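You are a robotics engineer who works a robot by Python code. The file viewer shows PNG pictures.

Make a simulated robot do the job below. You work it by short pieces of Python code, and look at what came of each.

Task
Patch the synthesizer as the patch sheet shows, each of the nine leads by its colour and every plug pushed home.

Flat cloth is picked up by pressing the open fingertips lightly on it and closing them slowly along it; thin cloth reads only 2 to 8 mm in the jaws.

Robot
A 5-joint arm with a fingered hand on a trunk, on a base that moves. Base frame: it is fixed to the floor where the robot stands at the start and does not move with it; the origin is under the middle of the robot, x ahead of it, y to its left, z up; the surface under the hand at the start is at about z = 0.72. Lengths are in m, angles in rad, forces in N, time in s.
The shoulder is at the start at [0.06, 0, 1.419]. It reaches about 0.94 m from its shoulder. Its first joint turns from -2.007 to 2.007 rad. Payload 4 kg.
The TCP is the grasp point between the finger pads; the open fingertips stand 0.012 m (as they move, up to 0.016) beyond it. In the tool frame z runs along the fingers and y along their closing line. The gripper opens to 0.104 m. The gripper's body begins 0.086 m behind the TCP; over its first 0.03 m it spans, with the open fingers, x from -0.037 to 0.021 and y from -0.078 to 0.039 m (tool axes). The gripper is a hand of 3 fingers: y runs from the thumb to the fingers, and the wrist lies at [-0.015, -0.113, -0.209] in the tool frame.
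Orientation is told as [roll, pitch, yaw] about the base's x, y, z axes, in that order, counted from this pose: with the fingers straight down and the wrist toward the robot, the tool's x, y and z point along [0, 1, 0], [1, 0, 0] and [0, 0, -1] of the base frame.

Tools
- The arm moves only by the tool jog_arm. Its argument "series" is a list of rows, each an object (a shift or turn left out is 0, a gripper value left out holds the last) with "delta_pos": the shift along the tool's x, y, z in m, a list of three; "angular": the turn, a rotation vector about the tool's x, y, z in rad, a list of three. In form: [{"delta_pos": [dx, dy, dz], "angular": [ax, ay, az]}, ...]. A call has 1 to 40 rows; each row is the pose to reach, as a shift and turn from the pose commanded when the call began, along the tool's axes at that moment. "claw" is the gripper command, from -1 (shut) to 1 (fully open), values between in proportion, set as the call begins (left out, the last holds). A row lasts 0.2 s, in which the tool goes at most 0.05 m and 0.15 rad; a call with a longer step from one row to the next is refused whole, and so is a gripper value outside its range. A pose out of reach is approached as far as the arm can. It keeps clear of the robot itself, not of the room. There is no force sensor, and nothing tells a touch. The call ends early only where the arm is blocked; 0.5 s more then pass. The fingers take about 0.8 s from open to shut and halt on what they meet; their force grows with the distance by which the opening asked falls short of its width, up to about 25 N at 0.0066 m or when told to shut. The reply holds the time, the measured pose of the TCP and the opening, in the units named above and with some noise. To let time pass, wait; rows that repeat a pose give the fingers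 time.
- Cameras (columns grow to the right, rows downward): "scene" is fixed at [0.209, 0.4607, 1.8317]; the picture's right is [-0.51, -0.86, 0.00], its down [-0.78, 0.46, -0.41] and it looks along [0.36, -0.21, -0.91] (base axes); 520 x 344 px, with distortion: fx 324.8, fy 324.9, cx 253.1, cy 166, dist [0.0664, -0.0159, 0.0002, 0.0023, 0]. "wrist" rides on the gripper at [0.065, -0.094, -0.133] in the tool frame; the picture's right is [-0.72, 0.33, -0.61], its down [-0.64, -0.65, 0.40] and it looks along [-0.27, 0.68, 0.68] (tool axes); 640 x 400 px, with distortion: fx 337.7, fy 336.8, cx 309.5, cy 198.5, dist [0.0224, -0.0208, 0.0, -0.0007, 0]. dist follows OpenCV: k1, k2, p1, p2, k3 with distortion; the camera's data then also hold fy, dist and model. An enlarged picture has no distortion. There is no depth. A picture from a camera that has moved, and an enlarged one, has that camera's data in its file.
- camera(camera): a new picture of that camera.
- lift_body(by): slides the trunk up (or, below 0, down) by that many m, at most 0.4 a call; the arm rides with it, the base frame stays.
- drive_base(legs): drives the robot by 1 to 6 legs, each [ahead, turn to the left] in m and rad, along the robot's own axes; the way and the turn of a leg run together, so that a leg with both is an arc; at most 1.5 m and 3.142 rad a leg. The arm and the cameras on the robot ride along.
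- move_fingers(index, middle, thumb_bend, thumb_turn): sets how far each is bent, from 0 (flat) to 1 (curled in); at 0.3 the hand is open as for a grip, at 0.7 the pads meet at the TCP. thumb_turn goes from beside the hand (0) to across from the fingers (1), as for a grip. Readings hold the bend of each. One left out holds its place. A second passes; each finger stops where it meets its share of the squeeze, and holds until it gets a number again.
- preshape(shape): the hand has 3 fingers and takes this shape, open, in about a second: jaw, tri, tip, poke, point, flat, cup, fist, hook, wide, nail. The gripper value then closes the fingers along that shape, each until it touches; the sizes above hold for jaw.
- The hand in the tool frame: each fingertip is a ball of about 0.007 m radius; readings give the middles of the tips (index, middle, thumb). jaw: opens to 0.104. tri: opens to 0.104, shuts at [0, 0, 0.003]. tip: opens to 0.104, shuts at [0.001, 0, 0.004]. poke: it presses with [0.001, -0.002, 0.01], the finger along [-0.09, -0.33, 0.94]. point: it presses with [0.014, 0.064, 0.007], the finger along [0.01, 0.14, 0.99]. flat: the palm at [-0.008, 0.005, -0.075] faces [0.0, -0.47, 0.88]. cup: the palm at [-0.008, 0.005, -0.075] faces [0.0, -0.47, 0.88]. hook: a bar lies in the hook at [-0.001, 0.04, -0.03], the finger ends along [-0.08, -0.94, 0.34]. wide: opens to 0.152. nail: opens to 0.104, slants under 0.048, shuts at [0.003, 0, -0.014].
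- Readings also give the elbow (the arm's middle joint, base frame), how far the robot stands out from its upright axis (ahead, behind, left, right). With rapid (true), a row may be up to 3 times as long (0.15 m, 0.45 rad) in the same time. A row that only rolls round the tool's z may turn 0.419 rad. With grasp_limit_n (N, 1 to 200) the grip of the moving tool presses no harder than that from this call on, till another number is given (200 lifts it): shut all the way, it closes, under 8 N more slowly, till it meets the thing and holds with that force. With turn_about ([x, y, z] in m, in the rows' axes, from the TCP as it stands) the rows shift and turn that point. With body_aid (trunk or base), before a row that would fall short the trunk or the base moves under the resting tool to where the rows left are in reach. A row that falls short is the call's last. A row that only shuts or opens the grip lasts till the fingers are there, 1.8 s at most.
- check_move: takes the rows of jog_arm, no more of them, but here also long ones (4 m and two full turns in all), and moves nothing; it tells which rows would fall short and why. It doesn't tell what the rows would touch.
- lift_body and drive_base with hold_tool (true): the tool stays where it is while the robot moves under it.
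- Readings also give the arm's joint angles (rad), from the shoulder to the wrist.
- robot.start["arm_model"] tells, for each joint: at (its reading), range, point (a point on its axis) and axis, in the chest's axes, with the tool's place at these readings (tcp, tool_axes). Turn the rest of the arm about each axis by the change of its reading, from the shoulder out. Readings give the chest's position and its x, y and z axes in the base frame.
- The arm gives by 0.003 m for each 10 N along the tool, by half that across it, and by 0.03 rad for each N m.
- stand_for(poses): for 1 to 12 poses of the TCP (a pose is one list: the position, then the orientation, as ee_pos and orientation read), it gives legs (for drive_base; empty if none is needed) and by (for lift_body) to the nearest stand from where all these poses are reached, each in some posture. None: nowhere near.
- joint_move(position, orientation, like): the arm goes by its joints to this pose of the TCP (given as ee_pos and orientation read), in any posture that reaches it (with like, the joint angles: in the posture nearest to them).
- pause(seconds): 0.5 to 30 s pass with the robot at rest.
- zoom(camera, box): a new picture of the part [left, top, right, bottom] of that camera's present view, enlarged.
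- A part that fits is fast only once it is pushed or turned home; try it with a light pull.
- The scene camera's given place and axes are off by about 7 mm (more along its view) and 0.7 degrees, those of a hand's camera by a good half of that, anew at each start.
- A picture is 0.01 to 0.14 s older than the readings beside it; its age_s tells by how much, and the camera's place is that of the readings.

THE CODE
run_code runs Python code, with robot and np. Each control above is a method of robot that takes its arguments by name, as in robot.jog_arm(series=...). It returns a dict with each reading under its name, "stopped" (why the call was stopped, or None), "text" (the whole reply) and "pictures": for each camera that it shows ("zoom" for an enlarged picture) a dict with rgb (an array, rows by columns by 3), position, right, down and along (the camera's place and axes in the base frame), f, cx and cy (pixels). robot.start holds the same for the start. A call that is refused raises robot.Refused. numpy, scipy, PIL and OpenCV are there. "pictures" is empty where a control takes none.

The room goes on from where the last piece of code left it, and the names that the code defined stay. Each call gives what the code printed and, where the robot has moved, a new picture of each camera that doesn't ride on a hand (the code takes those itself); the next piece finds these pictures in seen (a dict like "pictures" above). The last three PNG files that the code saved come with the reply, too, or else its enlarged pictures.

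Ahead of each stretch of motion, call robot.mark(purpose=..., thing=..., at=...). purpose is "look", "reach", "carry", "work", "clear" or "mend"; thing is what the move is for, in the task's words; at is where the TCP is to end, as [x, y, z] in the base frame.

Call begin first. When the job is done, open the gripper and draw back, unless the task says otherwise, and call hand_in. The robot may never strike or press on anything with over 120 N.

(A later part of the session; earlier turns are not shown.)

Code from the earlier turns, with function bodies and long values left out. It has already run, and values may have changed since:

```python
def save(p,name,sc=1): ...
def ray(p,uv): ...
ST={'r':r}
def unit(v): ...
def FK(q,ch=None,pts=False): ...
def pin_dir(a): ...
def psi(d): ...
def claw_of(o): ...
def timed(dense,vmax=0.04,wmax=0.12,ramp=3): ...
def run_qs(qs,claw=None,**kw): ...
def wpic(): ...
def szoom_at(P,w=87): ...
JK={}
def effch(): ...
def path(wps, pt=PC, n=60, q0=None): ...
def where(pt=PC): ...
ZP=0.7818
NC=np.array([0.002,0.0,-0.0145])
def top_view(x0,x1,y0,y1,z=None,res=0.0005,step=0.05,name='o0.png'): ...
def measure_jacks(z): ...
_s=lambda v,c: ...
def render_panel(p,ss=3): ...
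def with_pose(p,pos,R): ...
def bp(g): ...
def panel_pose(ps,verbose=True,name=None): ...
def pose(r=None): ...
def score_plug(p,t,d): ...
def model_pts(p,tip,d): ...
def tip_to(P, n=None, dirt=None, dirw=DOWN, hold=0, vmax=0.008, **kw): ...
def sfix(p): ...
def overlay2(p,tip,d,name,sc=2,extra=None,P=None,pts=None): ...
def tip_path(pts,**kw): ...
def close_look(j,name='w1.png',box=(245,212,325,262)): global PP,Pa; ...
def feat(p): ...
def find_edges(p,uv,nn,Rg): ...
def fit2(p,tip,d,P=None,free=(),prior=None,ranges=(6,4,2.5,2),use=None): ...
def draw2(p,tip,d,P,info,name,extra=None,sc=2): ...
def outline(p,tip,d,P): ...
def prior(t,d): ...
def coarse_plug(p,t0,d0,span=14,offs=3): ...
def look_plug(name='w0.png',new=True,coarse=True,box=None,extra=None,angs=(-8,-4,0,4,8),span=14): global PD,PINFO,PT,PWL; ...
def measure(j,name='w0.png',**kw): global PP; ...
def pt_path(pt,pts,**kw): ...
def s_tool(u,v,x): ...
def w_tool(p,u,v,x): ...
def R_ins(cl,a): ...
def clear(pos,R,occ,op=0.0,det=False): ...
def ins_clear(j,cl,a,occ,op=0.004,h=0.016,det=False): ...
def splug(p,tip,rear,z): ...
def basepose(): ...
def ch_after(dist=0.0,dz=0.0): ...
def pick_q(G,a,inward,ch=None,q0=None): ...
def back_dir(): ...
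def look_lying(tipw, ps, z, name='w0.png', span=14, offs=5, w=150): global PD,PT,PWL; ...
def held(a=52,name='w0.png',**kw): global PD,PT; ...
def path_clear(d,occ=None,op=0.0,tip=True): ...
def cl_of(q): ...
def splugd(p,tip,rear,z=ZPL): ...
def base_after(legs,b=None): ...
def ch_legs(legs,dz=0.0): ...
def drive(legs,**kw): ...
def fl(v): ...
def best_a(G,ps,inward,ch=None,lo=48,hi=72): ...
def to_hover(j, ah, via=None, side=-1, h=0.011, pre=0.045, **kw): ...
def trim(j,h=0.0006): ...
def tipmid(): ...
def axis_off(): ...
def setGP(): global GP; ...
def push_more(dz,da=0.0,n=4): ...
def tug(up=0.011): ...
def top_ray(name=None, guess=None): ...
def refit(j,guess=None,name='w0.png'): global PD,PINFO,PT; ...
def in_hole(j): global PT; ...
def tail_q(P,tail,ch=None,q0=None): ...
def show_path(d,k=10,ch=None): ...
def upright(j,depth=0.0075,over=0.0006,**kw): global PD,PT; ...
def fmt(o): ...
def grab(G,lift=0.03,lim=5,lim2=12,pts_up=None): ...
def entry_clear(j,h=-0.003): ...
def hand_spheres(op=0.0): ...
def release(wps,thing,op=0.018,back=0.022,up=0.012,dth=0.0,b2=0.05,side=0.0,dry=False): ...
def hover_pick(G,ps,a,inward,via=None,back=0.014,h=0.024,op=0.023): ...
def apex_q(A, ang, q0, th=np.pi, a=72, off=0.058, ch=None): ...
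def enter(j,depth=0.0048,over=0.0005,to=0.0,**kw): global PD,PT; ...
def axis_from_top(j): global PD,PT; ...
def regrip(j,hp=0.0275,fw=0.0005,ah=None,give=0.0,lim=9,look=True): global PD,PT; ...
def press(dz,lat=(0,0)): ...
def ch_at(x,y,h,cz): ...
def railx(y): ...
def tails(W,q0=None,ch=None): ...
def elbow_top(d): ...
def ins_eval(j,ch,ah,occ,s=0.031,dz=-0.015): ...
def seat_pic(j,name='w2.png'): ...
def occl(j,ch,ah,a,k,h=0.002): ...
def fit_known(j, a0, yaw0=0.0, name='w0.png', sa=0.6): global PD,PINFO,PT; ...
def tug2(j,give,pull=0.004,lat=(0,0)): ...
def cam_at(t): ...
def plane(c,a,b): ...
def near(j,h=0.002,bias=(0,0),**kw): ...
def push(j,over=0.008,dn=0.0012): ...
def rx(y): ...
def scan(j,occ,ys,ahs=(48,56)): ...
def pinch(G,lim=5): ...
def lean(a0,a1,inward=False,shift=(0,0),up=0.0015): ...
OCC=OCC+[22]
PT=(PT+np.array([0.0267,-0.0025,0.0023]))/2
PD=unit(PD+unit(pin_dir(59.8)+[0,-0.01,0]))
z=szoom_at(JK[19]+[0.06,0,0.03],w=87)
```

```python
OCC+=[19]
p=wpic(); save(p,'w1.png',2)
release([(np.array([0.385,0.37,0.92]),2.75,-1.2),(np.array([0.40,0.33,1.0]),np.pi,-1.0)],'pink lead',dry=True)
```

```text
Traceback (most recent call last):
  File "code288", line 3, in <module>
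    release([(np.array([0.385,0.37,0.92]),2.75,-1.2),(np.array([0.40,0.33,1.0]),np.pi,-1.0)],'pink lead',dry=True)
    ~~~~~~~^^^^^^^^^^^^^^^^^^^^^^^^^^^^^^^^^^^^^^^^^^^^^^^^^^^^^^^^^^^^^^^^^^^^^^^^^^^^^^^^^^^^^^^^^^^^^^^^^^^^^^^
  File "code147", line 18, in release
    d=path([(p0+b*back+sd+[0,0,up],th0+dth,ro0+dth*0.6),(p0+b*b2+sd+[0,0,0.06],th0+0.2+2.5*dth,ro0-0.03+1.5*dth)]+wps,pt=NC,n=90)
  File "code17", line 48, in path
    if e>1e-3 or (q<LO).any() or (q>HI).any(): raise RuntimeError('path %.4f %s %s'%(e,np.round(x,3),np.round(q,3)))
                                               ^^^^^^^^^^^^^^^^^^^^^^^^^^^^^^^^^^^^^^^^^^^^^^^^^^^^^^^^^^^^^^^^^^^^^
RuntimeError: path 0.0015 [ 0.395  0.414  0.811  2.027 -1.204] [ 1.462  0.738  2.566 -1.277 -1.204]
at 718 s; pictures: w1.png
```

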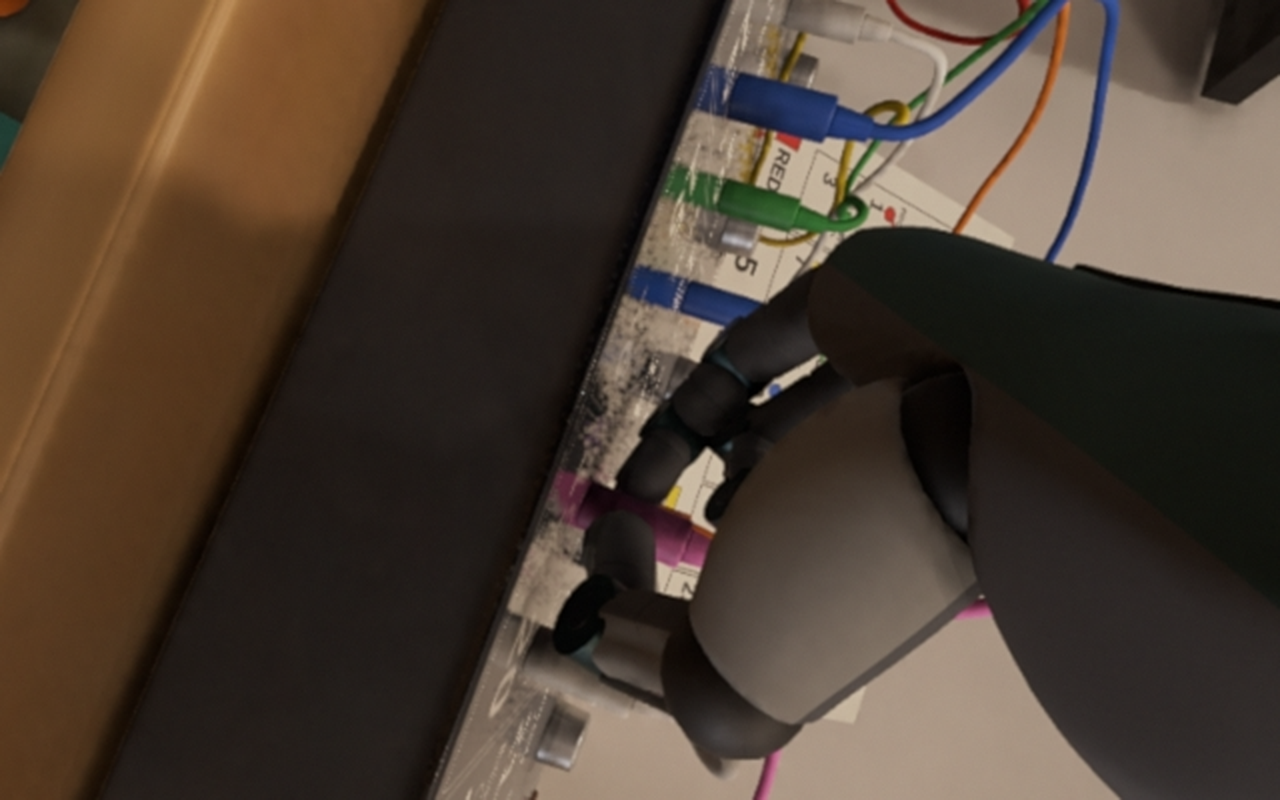

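```python
for kw in (dict(back=0.016,up=0.012,dth=0.06,b2=0.035),dict(back=0.012,up=0.016,dth=0.04,b2=0.03),dict(back=0.008,up=0.02,dth=0.04,b2=0.024)):
    try:
        release([(np.array([0.385,0.39,0.92]),2.75,-1.15),(np.array([0.40,0.34,1.0]),np.pi,-0.9)],'pink lead',dry=True,**kw)
    except Exception as e: print(kw,e)
z=szoom_at([0.465,0.005,0.727],w=50); save(z,'s0.png',2); ZG=z
im=top_view(0.34,0.92,-0.34,0.44,res=0.0006)
```

```text
least room {20: 15.4, 19: 0.4, 'panel': 5.7}
least room {20: 15.4, 19: 0.4, 'panel': 5.7}
least room {20: 15.4, 19: 0.4, 'panel': 5.7}
at 718 s; pictures: s0.png, o0.png
```

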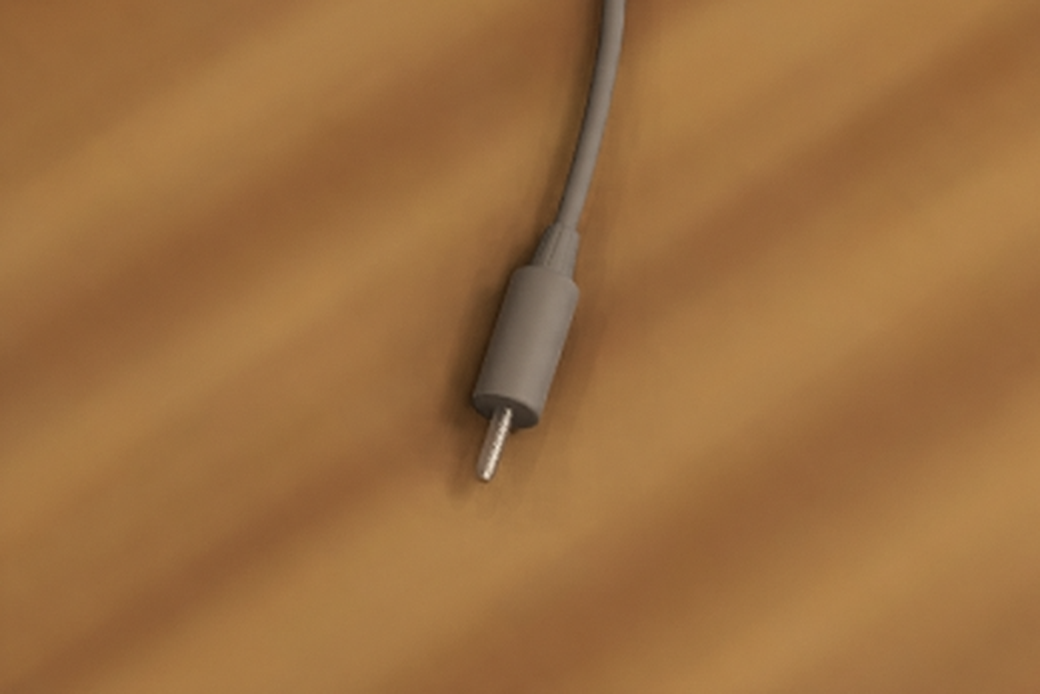

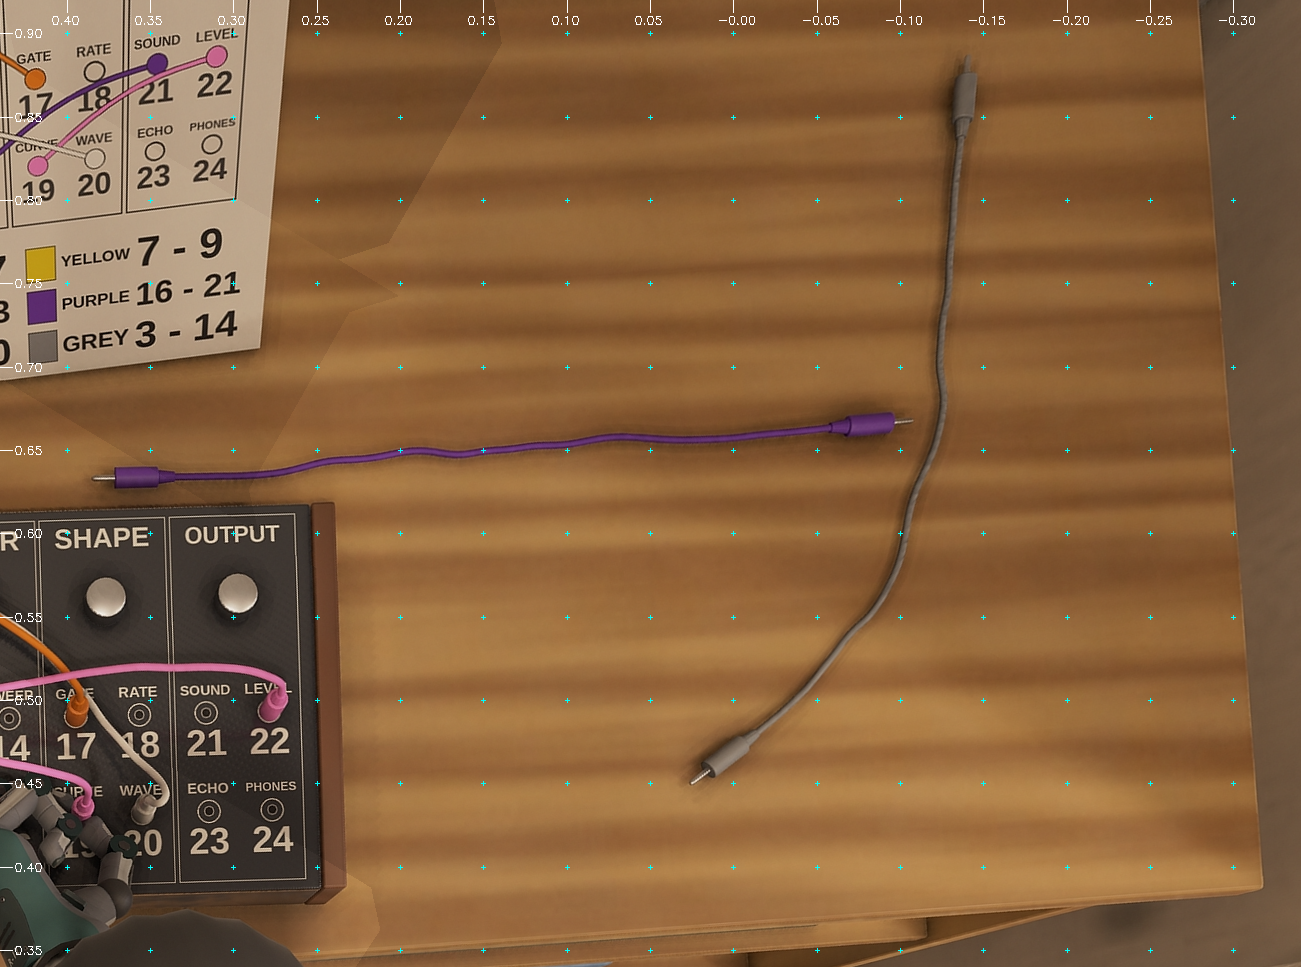

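```python
release([],'pink lead',back=0.016,up=0.012,dth=0.06,b2=0.04)
p=wpic(); save(p,'w1.png',2); WP1=p
z=szoom_at(JK[19]+[0.06,0,0.03],w=87); save(z,'s1.png',2); ZS1=z
print(where(NC))
```

```text
Traceback (most recent call last):
  File "code290", line 1, in <module>
    release([],'pink lead',back=0.016,up=0.012,dth=0.06,b2=0.04)
    ~~~~~~~^^^^^^^^^^^^^^^^^^^^^^^^^^^^^^^^^^^^^^^^^^^^^^^^^^^^^
  File "code147", line 18, in release
    d=path([(p0+b*back+sd+[0,0,up],th0+dth,ro0+dth*0.6),(p0+b*b2+sd+[0,0,0.06],th0+0.2+2.5*dth,ro0-0.03+1.5*dth)]+wps,pt=NC,n=90)
  File "code17", line 48, in path
    if e>1e-3 or (q<LO).any() or (q>HI).any(): raise RuntimeError('path %.4f %s %s'%(e,np.round(x,3),np.round(q,3)))
                                               ^^^^^^^^^^^^^^^^^^^^^^^^^^^^^^^^^^^^^^^^^^^^^^^^^^^^^^^^^^^^^^^^^^^^^
RuntimeError: path 0.0011 [ 0.393  0.416  0.825  2.186 -1.152] [ 1.459  0.56   2.566 -0.939 -1.152]
at 718 s; pictures: none, as the robot has not moved
```

```python
release([(np.array([0.385,0.39,0.90]),2.7,-1.15)],'pink lead',back=0.014,up=0.014,dth=0.06,b2=0.03)
p=wpic(); save(p,'w1.png',2); WP1=p
z=szoom_at(JK[19]+[0.06,0,0.03],w=87); save(z,'s1.png',2); ZS1=z
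print(where(NC))
```

```text
least room {20: 15.4, 19: 0.4, 'panel': 5.7}
t 721.1 stopped None pos [0.3888, 0.3804, 0.8876] ori [-0.444, 0.412, 1.027] open 0.0182 q [ 1.518  0.209  2.334  0.152 -1.147] tips [0.0034, 0.0163, -0.0133] [0.0026, -0.017, -0.0149] base [-0.0221, 0.304, 1.628] cz 1.0617
[0.38445926 0.3887497  0.89881118]
at 721 s; pictures: scene, w1.png, s1.png
```

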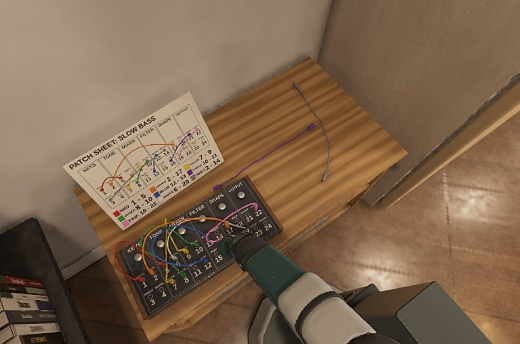

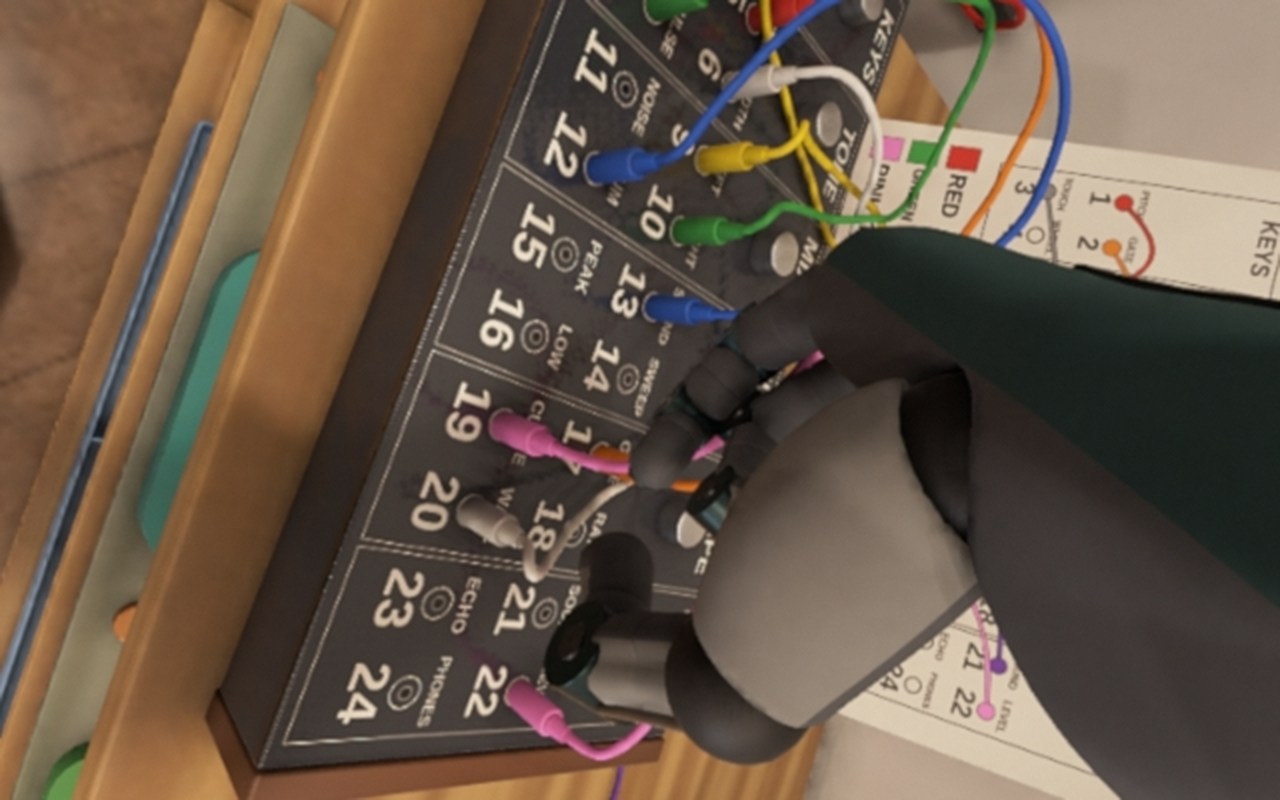

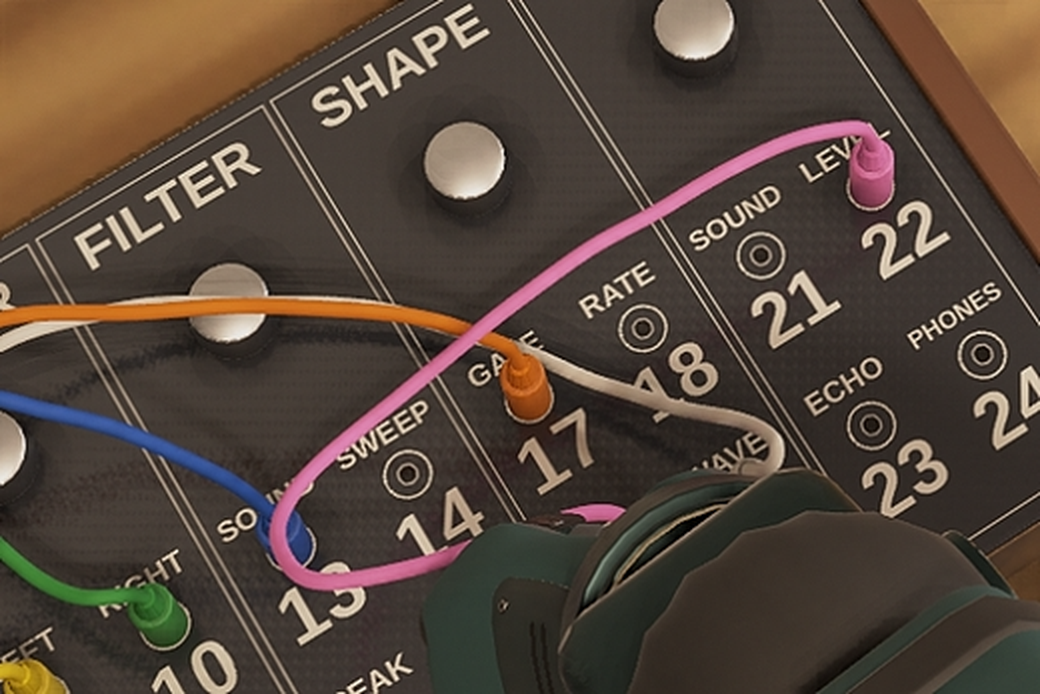

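```python
sc_pts=np.array([(875,135),(850,128),(800,135),(740,165),(650,212),(560,268),(480,332),(400,398),(330,452),(290,495),(280,535),(295,570),(335,582),(400,570),(460,553),(520,533),(580,514),(615,513),(635,530)],float)
zs=sfix(ZS1); wp=with_pose(WP1) if False else WP1
from scipy.interpolate import splprep,splev
tck,u=splprep(((sc_pts+.5)/2-.5).T,s=2); S2=np.array(splev(np.linspace(0,1,400),tck)).T
Dr=ray(zs,S2); o1=np.array(zs['position'])
def tri_w(px):
    d2=ray(wp,[(np.array(px)+.5)/2-.5])[0]; o2=np.array(wp['position']); res=[]
    for i,d1 in enumerate(Dr):
        n=np.cross(d1,d2); dist=(o2-o1)@n/np.linalg.norm(n); t=np.linalg.lstsq(np.c_[d1,-d2],o2-o1,rcond=None)[0]; res.append((dist,*(o1+d1*t[0])))
    res=np.array(res); idx=np.where(np.sign(res[1:,0])!=np.sign(res[:-1,0]))[0]
    print(px,[(int(i),np.round(res[i,1:],3).tolist()) for i in idx], 'min',np.round(res[np.abs(res[:,0]).argmin()],3))
for px in [(575,457),(628,467),(712,443),(812,358),(590,748),(645,725)]: tri_w(px)
# fit heights with fixed length and least bending
from scipy.optimize import least_squares
idx=np.linspace(0,399,24).astype(int); D_=Dr[idx]
def curve(zz): return o1+D_*((zz-o1[2])/D_[:,2])[:,None]
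def resid(zz):
    C=curve(zz); C=np.vstack([JK[22]+[0,0,0.026],C,JK[19]+[0,0,0.026]]); T=np.diff(C,axis=0); L=np.linalg.norm(T,axis=1); U=T/L[:,None]
    k=np.diff(U,axis=0)/np.sqrt((L[1:]+L[:-1])/2)[:,None]
    return np.r_[k.ravel()*0.1,(L.sum()-0.41)*300,(zz[0]-0.825)*300,(zz[-1]-0.825)*300]
r=least_squares(resid,0.825+0.08*np.sin(np.linspace(0,np.pi,24))); PINKC=curve(r.x); print(np.round(PINKC,3))
```

```text
(575, 457) [(152, [0.518, 0.392, 0.718]), (394, [0.426, 0.395, 0.824])] min [0.    0.426 0.395 0.824]
(628, 467) [(155, [0.501, 0.398, 0.777]), (390, [0.421, 0.398, 0.855])] min [-0.     0.501  0.398  0.777]
(712, 443) [(180, [0.481, 0.419, 0.837]), (367, [0.421, 0.414, 0.885])] min [-0.     0.421  0.414  0.885]
(812, 358) [(232, [0.464, 0.456, 0.879]), (321, [0.423, 0.445, 0.906])] min [0.    0.464 0.457 0.879]
(590, 748) [(2, [0.479, 0.289, 0.833])] min [0.    0.48  0.29  0.833]
(645, 725) [(28, [0.483, 0.309, 0.851])] min [-0.     0.483  0.309  0.851]
[[0.48  0.287 0.825]
 [0.477 0.303 0.863]
 [0.475 0.318 0.881]
 [0.472 0.333 0.895]
 [0.469 0.346 0.905]
 [0.467 0.359 0.914]
 [0.465 0.372 0.921]
 [0.463 0.384 0.927]
 [0.46  0.396 0.931]
 [0.457 0.408 0.935]
 [0.454 0.419 0.936]
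 [0.452 0.43  0.937]
 [0.451 0.441 0.936]
 [0.45  0.452 0.933]
 [0.449 0.462 0.927]
 [0.444 0.471 0.914]
 [0.437 0.471 0.898]
 [0.433 0.462 0.885]
 [0.431 0.451 0.876]
 [0.43  0.439 0.869]
 [0.429 0.428 0.863]
 [0.428 0.415 0.856]
 [0.427 0.403 0.845]
 [0.421 0.394 0.825]]
at 721 s; pictures: none, as the robot has not moved
```

```python
W_=[(np.array([0.387,0.44,0.885]),2.75,-1.15),(np.array([0.43,0.452,0.872]),2.8,-1.15),(np.array([0.49,0.415,0.872]),2.85,-1.15),(np.array([0.545,0.37,0.878]),2.9,-1.15),(np.array([0.535,0.335,0.93]),3.0,-1.1),(np.array([0.49,0.30,1.0]),np.pi,-0.9)]
d=path(W_,pt=NC,n=90); path_clear(d,op=0.012)
ch=effch()
for q in d[::10]:
    p,R=FK(q,ch); S=hand_spheres(0.012); C=p+S[:,:3]@R.T; print(np.round(p+R@NC,3),'lowest %.3f'%(C[:,2]-S[:,3]).min(),np.round(q,2))
robot.mark(purpose='work',thing='pink lead: brush its loop back, clear of jacks 14 and 16',at=fl(FK(d[-1],ch)[0]))
run_qs(timed(d,vmax=0.03),claw=claw_of(0.008),grasp_limit_n=8)
p=wpic(); save(p,'w1.png',2); WP1=p
z=szoom_at(JK[19]+[0.06,0,0.03],w=110); save(z,'s1.png',2); ZS1=z
```

```text
least clearance (np.float64(0.0375), 13, 29) lowest tip 0.0705
[0.384 0.389 0.899] lowest 0.883 [ 1.52  0.21  2.33  0.15 -1.15]
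[0.386 0.436 0.887] lowest 0.871 [ 1.41  0.27  2.28  0.19 -1.15]
[0.421 0.451 0.873] lowest 0.856 [ 1.39  0.4   2.12  0.27 -1.15]
[0.463 0.437 0.872] lowest 0.855 [ 1.44  0.49  1.95  0.38 -1.15]
[0.502 0.407 0.872] lowest 0.855 [ 1.51  0.58  1.79  0.49 -1.15]
[0.542 0.377 0.876] lowest 0.858 [ 1.57  0.68  1.59  0.62 -1.15]
[0.542 0.351 0.9  ] lowest 0.882 [ 1.62  0.67  1.52  0.75 -1.13]
[0.531 0.329 0.94 ] lowest 0.921 [ 1.66  0.64  1.46  0.93 -1.08]
[0.513 0.312 0.973] lowest 0.953 [ 1.69  0.6   1.43  1.06 -1.  ]
t 724.8 stopped None pos [0.4881, 0.2931, 0.9872] ori [0.002, 0.649, 0.805] open 0.0093 q [ 1.724  0.56   1.415  1.169 -0.902] tips [0.0024, 0.0107, -0.0142] [0.0025, -0.0119, -0.0162] base [-0.0221, 0.304, 1.628] cz 1.0617
at 725 s; pictures: scene, w1.png, s1.png
```

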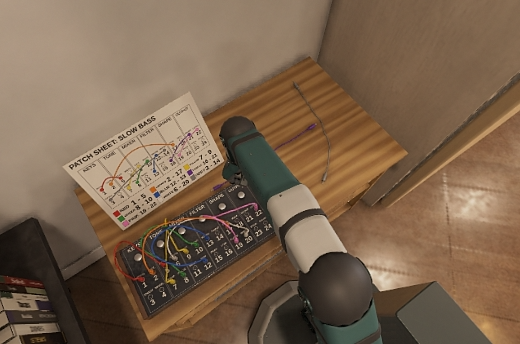

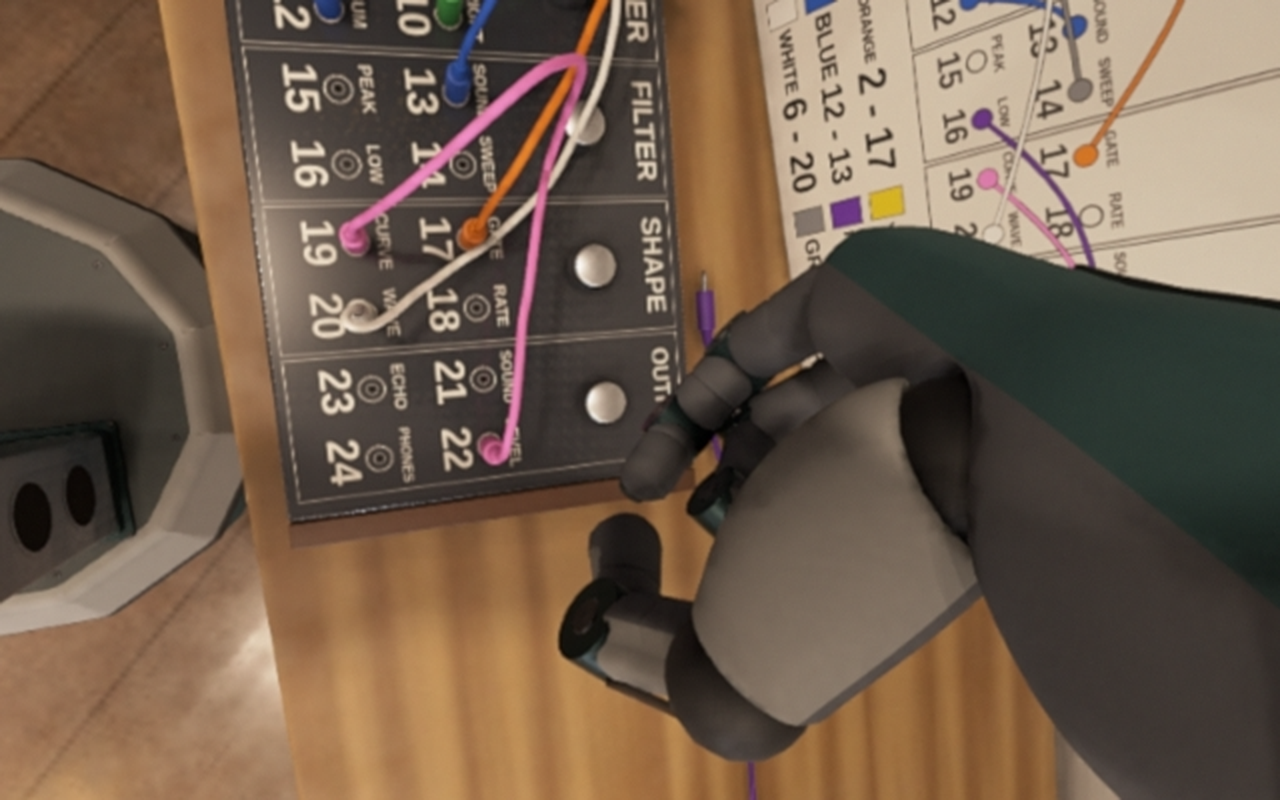

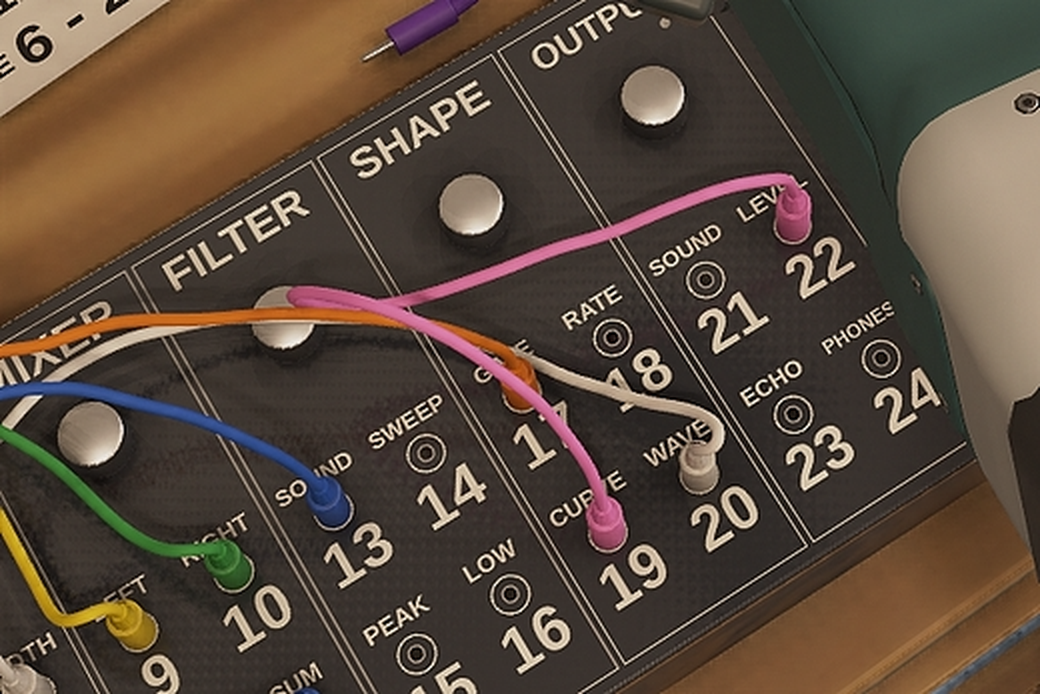

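```python
T,ps=splugd(ZG,(484,481),(547,277))
G=T-0.0315*psi(ps); G[2]=0.727; print(G)
for y in (-0.2,-0.235,-0.25):
    ch=ch_at(rx(y),y,1.605,1.06)
    for a in (57,90,95,100,105,110):
        q,e,p_=pick_q(G,a,False,ch); p,R=FK(q,ch); S=hand_spheres(0.019); C=p+S[:,:3]@R.T
        print(y,a,np.round(q,2),'th %.2f'%q[1:4].sum(),'e %.4f psi %.1f'%(e,p_),'lowest %.4f'%((C[:,2]-S[:,3]).min()-0.7212), 'cam',np.round(p+R@[0.065,-0.094,-0.133],3))
```

```text
tip [0.4494 0.026  0.727 ] psi 128.4 len 0.0406
[0.46899288 0.00132993 0.727     ]
-0.2 57 [ 1.37  0.92  2.22 -0.83  0.82] th 2.30 e 0.0000 psi 67.3 lowest -0.0019 cam [0.378 0.027 0.861]
-0.2 90 [ 1.34  0.82  2.11 -0.44  0.  ] th 2.49 e 0.0000 psi 104.7 lowest -0.0027 cam [0.362 0.038 0.846]
-0.2 95 [ 1.34  0.82  2.11 -0.44 -0.14] th 2.49 e 0.0000 psi 111.8 lowest -0.0028 cam [0.355 0.034 0.84 ]
-0.2 100 [ 1.33  0.82  2.12 -0.46 -0.28] th 2.47 e 0.0000 psi 118.6 lowest -0.0029 cam [0.347 0.029 0.833]
-0.2 105 [ 1.32  0.83  2.13 -0.5  -0.42] th 2.45 e 0.0000 psi 125.1 lowest -0.0029 cam [0.339 0.022 0.825]
-0.2 110 [ 1.31  0.83  2.14 -0.55 -0.54] th 2.42 e 0.0000 psi 131.0 lowest -0.0030 cam [0.333 0.015 0.817]
-0.235 57 [ 1.3   0.92  2.19 -0.8   0.82] th 2.30 e 0.0000 psi 71.2 lowest -0.0019 cam [0.376 0.021 0.861]
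-0.235 90 [ 1.28  0.83  2.08 -0.42  0.  ] th 2.49 e 0.0000 psi 108.6 lowest -0.0027 cam [0.36  0.031 0.845]
-0.235 95 [ 1.27  0.83  2.08 -0.42 -0.14] th 2.49 e 0.0000 psi 115.7 lowest -0.0028 cam [0.353 0.027 0.84 ]
-0.235 100 [ 1.26  0.83  2.08 -0.44 -0.28] th 2.47 e 0.0000 psi 122.5 lowest -0.0029 cam [0.345 0.02  0.833]
-0.235 105 [ 1.25  0.83  2.09 -0.48 -0.42] th 2.45 e 0.0000 psi 129.0 lowest -0.0029 cam [0.338 0.013 0.825]
-0.235 110 [ 1.24  0.84  2.11 -0.53 -0.54] th 2.42 e 0.0000 psi 134.9 lowest -0.0030 cam [0.332 0.006 0.817]
-0.25 57 [ 1.28  0.92  2.17 -0.79  0.82] th 2.30 e 0.0000 psi 72.8 lowest -0.0019 cam [0.376 0.018 0.861]
-0.25 90 [ 1.25  0.84  2.06 -0.41  0.  ] th 2.49 e 0.0000 psi 110.2 lowest -0.0027 cam [0.359 0.028 0.845]
-0.25 95 [ 1.24  0.84  2.06 -0.41 -0.14] th 2.49 e 0.0000 psi 117.3 lowest -0.0028 cam [0.352 0.023 0.84 ]
-0.25 100 [ 1.23  0.84  2.07 -0.43 -0.28] th 2.47 e 0.0000 psi 124.1 lowest -0.0029 cam [0.345 0.017 0.833]
-0.25 105 [ 1.22  0.84  2.08 -0.47 -0.42] th 2.45 e 0.0000 psi 130.6 lowest -0.0029 cam [0.338 0.01  0.825]
-0.25 110 [ 1.22  0.84  2.09 -0.52 -0.54] th 2.42 e 0.0000 psi 136.5 lowest -0.0030 cam [0.332 0.002 0.817]
at 725 s; pictures: none, as the robot has not moved
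```

```python
robot.mark(purpose='reach',thing='grey lead, near plug',at=fl(G))
drive([[-0.53,-0.025]])
best=min(np.arange(90,112,1.0),key=lambda a:abs(pick_q(G,a,False)[2]-ps)); print(best); AG=best-2
hover_pick(G,ps,AG,False,via=[(np.array([0.485,-0.09,0.88]),2.8,-0.5)],back=0.008,op=0.019)
r_=look_lying(T,ps,0.727)
```

```text
t 727.9 stopped None pos [0.5087, -0.2469, 0.988] ori [0.003, 0.648, 0.775] open 0.0093 q [ 1.724  0.56   1.417  1.169 -0.901] tips [0.0024, 0.0107, -0.0142] [0.0025, -0.0119, -0.0162] base [-0.0004, -0.2195, 1.598] cz 1.061
106.0
least clearance (np.float64(0.2121), 'panel', 59) lowest tip -0.0528
hand psi 125.4
t 730.5 stopped None pos [0.4783, -0.0108, 0.735] ori [-0.244, 0.006, 0.614] open 0.0183 q [ 1.293  0.773  2.122 -0.435 -0.393] tips [0.0035, 0.0173, -0.0144] [0.0036, -0.0173, -0.0146] base [-0.0004, -0.2194, 1.598] cz 1.061
tip [ 0.0485 -0.0005 -0.004 ] a 102.4 yaw -1.3 tau 22.9 rb 5.93 [48, 20, 10, 8, 6, 3, 11, 0] alts [(72, 23.1, -0.1), (72, 23.1, -0.1), (70, 24.0, -0.1), (70, 28.8, -4.9), (68, 25.8, -3.0)]
free fit: centre [0.4662 0.0064 0.7279] psi 126.5 pitch -1.6 | on plane [0.4671 0.0064 0.727 ] psi 127.7
at 731 s; pictures: scene, w0.png
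```

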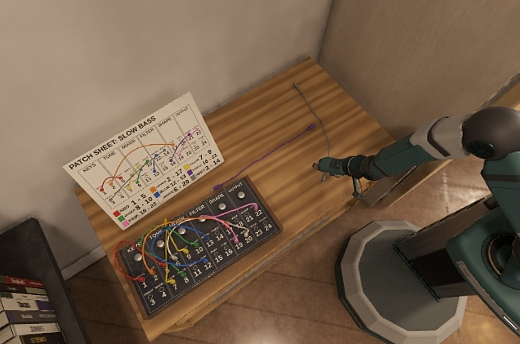

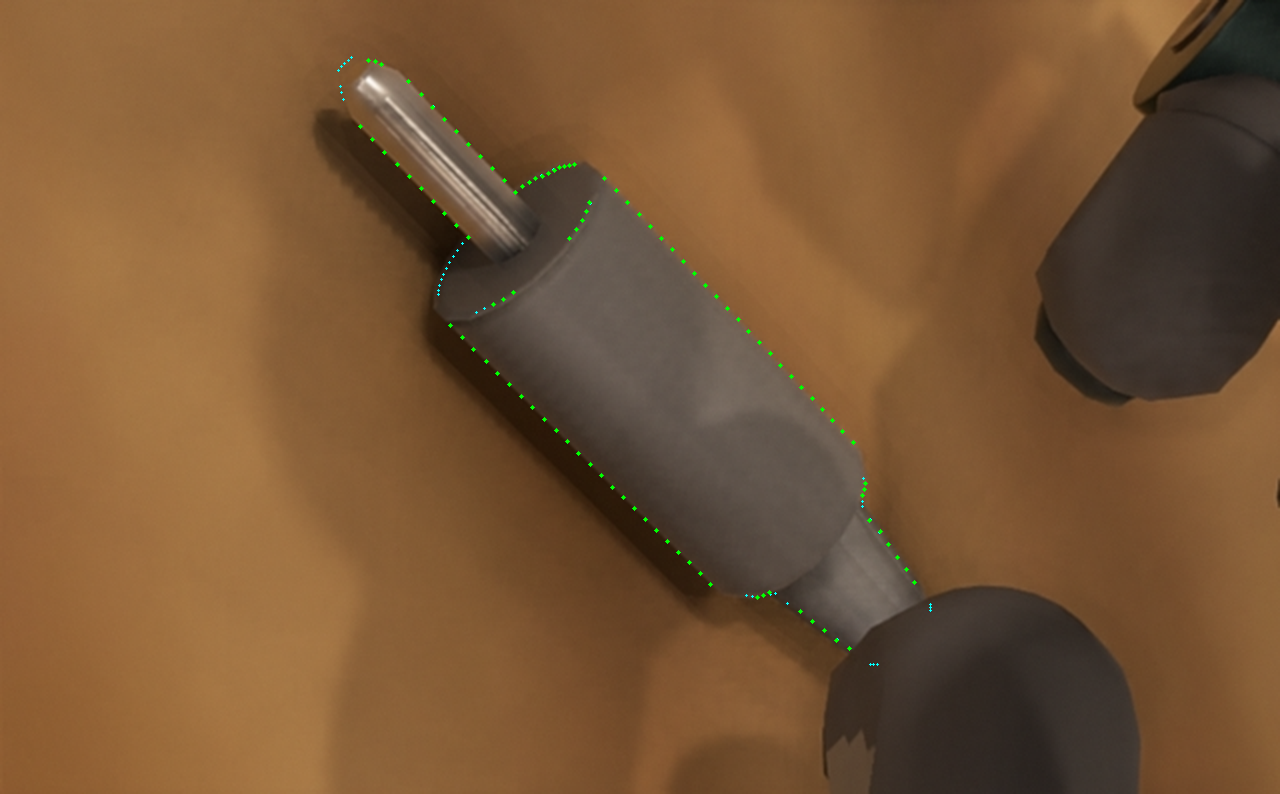

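```python
G=r_[0]-0.0315*psi(r_[1])+psi(r_[1]-90)*0.0012; G[2]=0.7268
pinch(G)
print(ST['r']['opening'])
held(a=104)
print(axis_off())
```

```text
t 731.6 stopped None pos [0.4748, 0.0007, 0.7147] ori [-0.242, 0.003, 0.638] open 0.0181 q [ 1.269  0.831  2.103 -0.473 -0.391] tips [0.0035, 0.0173, -0.0144] [0.0036, -0.0173, -0.0146] base [-0.0004, -0.2194, 1.598] cz 1.061
down at [0.4716 0.0051 0.7283]
t 732.9 stopped None pos [0.4745, 0.0006, 0.7147] ori [-0.24, 0.003, 0.638] open 0.0087 q [ 1.269  0.831  2.103 -0.473 -0.391] tips [0.0032, 0.01, -0.0143] [0.0026, -0.0129, -0.0159] base [-0.0004, -0.2194, 1.598] cz 1.061
0.0087
tip [ 0.034  -0.0036 -0.0226] a 104.2 yaw -1.7 tau 32.3 rb 5.89 [33, 20, 7, 10, 2, 6, 7, 5] alts [(59, 32.3, 0.3), (59, 32.4, 0.2), (58, 32.3, 0.2), (58, 32.2, 0.0), (41, 45.4, -9.1)]
pinch to tip 33.0 mm, axis off the pinch [-0.  -0.6 -0. ]
(np.float64(0.03204040640685285), array([ 4.36718361e-05, -1.19847251e-03,  3.19971959e-04]))
at 733 s; pictures: scene, w0.png
```

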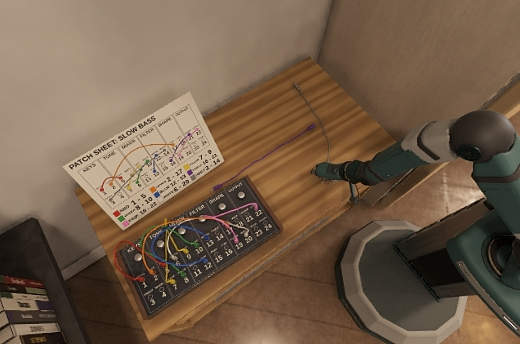

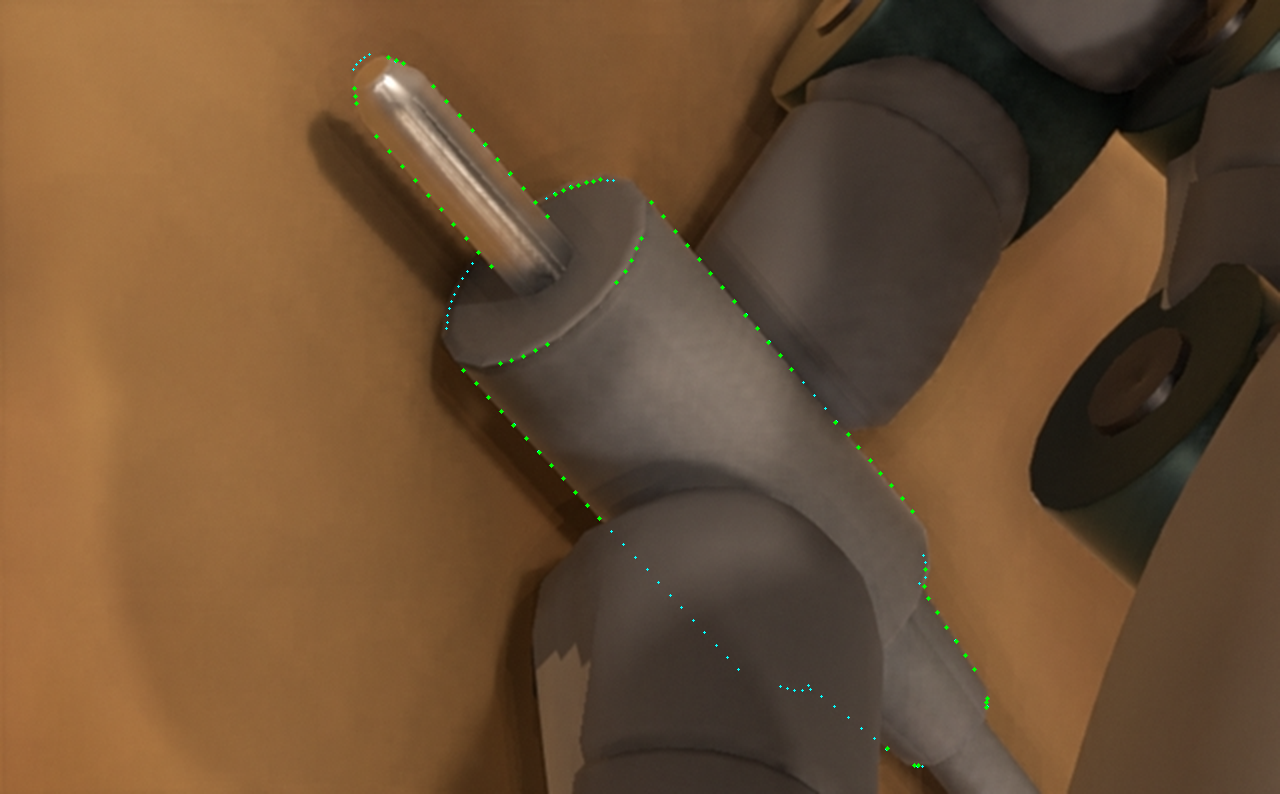

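```python
for a in (46,50,54,58):
    q,e,p_=pick_q(where(NC),a,False); p,R=FK(q,effch()); S=hand_spheres(0.0); C=p+S[:,:3]@R.T; print(a,'psi %.1f'%p_,'lowest %.4f'%((C[:,2]-S[:,3]).min()-0.7212),np.round(q,2))
robot.mark(purpose='carry',thing='grey lead, first plug, to jack 14',at=fl(JK[14]+[0,0,0.045]))
lean(104,50,shift=(0.006,-0.008),up=0.001)
held(a=56,span=24)
print(axis_off())
```

```text
46 psi 63.3 lowest -0.0003 [ 1.32  1.    2.21 -1.03  1.01]
50 psi 65.5 lowest -0.0004 [ 1.32  0.97  2.21 -0.95  0.95]
54 psi 68.1 lowest -0.0005 [ 1.32  0.94  2.2  -0.87  0.88]
58 psi 70.9 lowest -0.0006 [ 1.32  0.91  2.19 -0.79  0.8 ]
t 736.3 stopped None pos [0.4784, 0.0044, 0.7182] ori [0.698, -0.004, -0.443] open 0.0074 q [ 1.337  0.962  2.208 -0.946  0.942] tips [0.0033, 0.0093, -0.0138] [0.0022, -0.0132, -0.0153] base [-0.0004, -0.2194, 1.598] cz 1.061
hand psi 64.5 [ 0.475  -0.0026  0.7306]
tip [ 0.0275 -0.0059  0.0041] a 56.1 yaw -6.9 tau -6.6 rb 6.02 [25, 20, 19, 0, 10, 6, 13, 1] alts [(66, -7.0, 0.1), (66, -7.1, 0.1), (66, -6.9, -0.0), (66, -7.2, 0.1), (66, -6.9, -0.0)]
pinch to tip 31.8 mm, axis off the pinch [-0.7 -0.1  0.9]
(np.float64(0.031192237704731653), array([-0.00091887, -0.00022289,  0.00131812]))
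at 736 s; pictures: scene, w0.png
```

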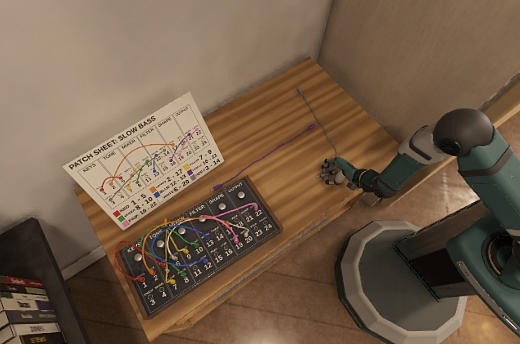

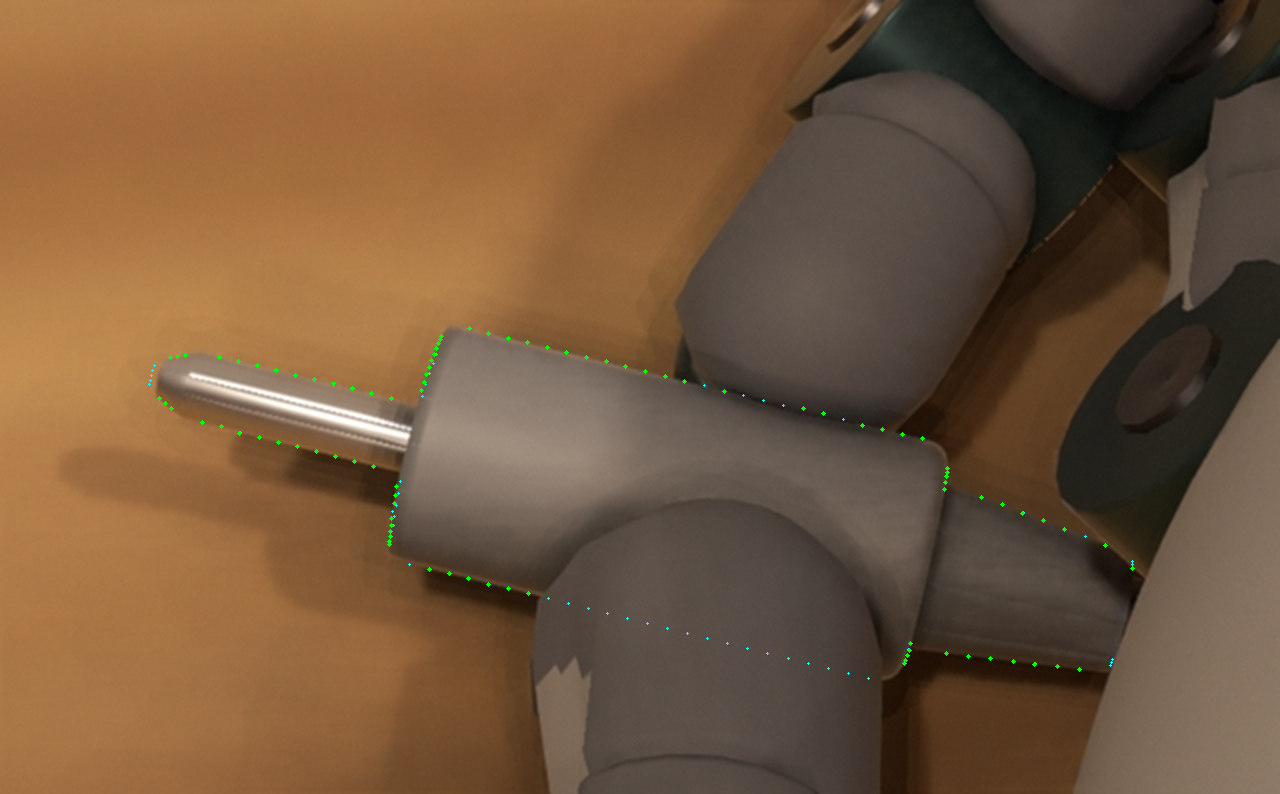

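```python
im=top_view(0.34,0.92,-0.34,0.30,res=0.0008)
def side_clear(p,R,op=0.019):
    S=hand_spheres(op); C=p+S[:,:3]@R.T; r=S[:,3]
    dx=np.maximum(np.maximum(0.372-C[:,0],C[:,0]-0.6),0); dy=np.maximum(0.243-C[:,1],0)
    return (np.sqrt(dx**2+dy**2+np.maximum(C[:,2]-ZP,0)**2)-r).min()
for gy in (0.12,0.15,0.18):
    for by in (-0.12,0.0,0.12,0.22):
        ch=ch_at(rx(by),by,1.615,1.06); s=''
        for a in (54,66,80):
            q,e,p_=pick_q([0.42,gy,0.727],a,True,ch); p,R=FK(q,ch); o=clear(p,R,OCC,0.019,True); o.pop('panel')
            s+=' | a%d e%.3f psi %.0f side %.0f plugs %.0f'%(a,e,p_,side_clear(p,R)*1e3,min(o.values())*1e3)
        print(gy,by,s)
scan(14,OCC,[0.42,0.47,0.52,0.57],ahs=(46,52))
```

```text
0.12 -0.12  | a54 e0.000 psi -101 side 37 plugs 62 | a66 e0.000 psi -92 side 53 plugs 72 | a80 e0.000 psi -77 side 69 plugs 88
0.12 0.0  | a54 e0.000 psi -116 side 54 plugs 92 | a66 e0.000 psi -106 side 66 plugs 96 | a80 e0.000 psi -92 side 81 plugs 106
0.12 0.12  | a54 e0.000 psi -131 side 54 plugs 104 | a66 e0.000 psi -122 side 63 plugs 119 | a80 e0.000 psi -107 side 80 plugs 125
0.12 0.22  | a54 e0.000 psi -144 side 57 plugs 103 | a66 e0.000 psi -134 side 62 plugs 114 | a80 e0.000 psi -120 side 76 plugs 135
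0.15 -0.12  | a54 e0.000 psi -98 side 12 plugs 30 | a66 e0.000 psi -89 side 29 plugs 41 | a80 e0.000 psi -74 side 45 plugs 58
0.15 0.0  | a54 e0.000 psi -112 side 24 plugs 57 | a66 e0.000 psi -103 side 38 plugs 62 | a80 e0.000 psi -88 side 54 plugs 73
0.15 0.12  | a54 e0.000 psi -127 side 24 plugs 77 | a66 e0.000 psi -118 side 33 plugs 85 | a80 e0.000 psi -104 side 52 plugs 92
0.15 0.22  | a54 e0.000 psi -140 side 26 plugs 75 | a66 e0.000 psi -131 side 32 plugs 89 | a80 e0.000 psi -116 side 47 plugs 106
0.18 -0.12  | a54 e0.000 psi -95 side -1 plugs -0 | a66 e0.000 psi -86 side 15 plugs 12 | a80 e0.000 psi -71 side 28 plugs 30
0.18 0.0  | a54 e0.000 psi -108 side -4 plugs 23 | a66 e0.000 psi -99 side 9 plugs 29 | a80 e0.000 psi -84 side 32 plugs 41
0.18 0.12  | a54 e0.000 psi -124 side -6 plugs 47 | a66 e0.000 psi -114 side 4 plugs 50 | a80 e0.000 psi -100 side 24 plugs 58
0.18 0.22  | a54 e0.000 psi -136 side -5 plugs 49 | a66 e0.000 psi -127 side 2 plugs 64 | a80 e0.000 psi -112 side 19 plugs 72
jack 14 occ+ []
   0.42  | ah46 e0.000 q0 1.66 q2 2.28 cl 41 {10: 11.8, 13: 4.2, 17: 19.2, 19: 16.5} | ah52 e0.000 q0 1.66 q2 2.30 cl 44 {10: 7.0, 13: 2.5, 17: 18.4, 19: 15.1}
   0.47  | ah46 e0.000 q0 1.76 q2 2.25 cl 35 {10: 13.0, 13: 6.9, 19: 19.3} | ah52 e0.000 q0 1.75 q2 2.27 cl 38 {10: 6.7, 13: 5.2, 19: 18.1}
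   0.52  | ah46 e0.000 q0 1.85 q2 2.21 cl 30 {10: 15.1, 13: 9.7} | ah52 e0.000 q0 1.85 q2 2.23 cl 33 {10: 7.7, 13: 7.8}
   0.57  | ah46 e0.000 q0 1.94 q2 2.15 cl 25 {10: 17.7, 13: 12.6} | ah52 e0.000 q0 1.94 q2 2.18 cl 28 {10: 9.7, 13: 10.4}
at 736 s; pictures: o0.png
```

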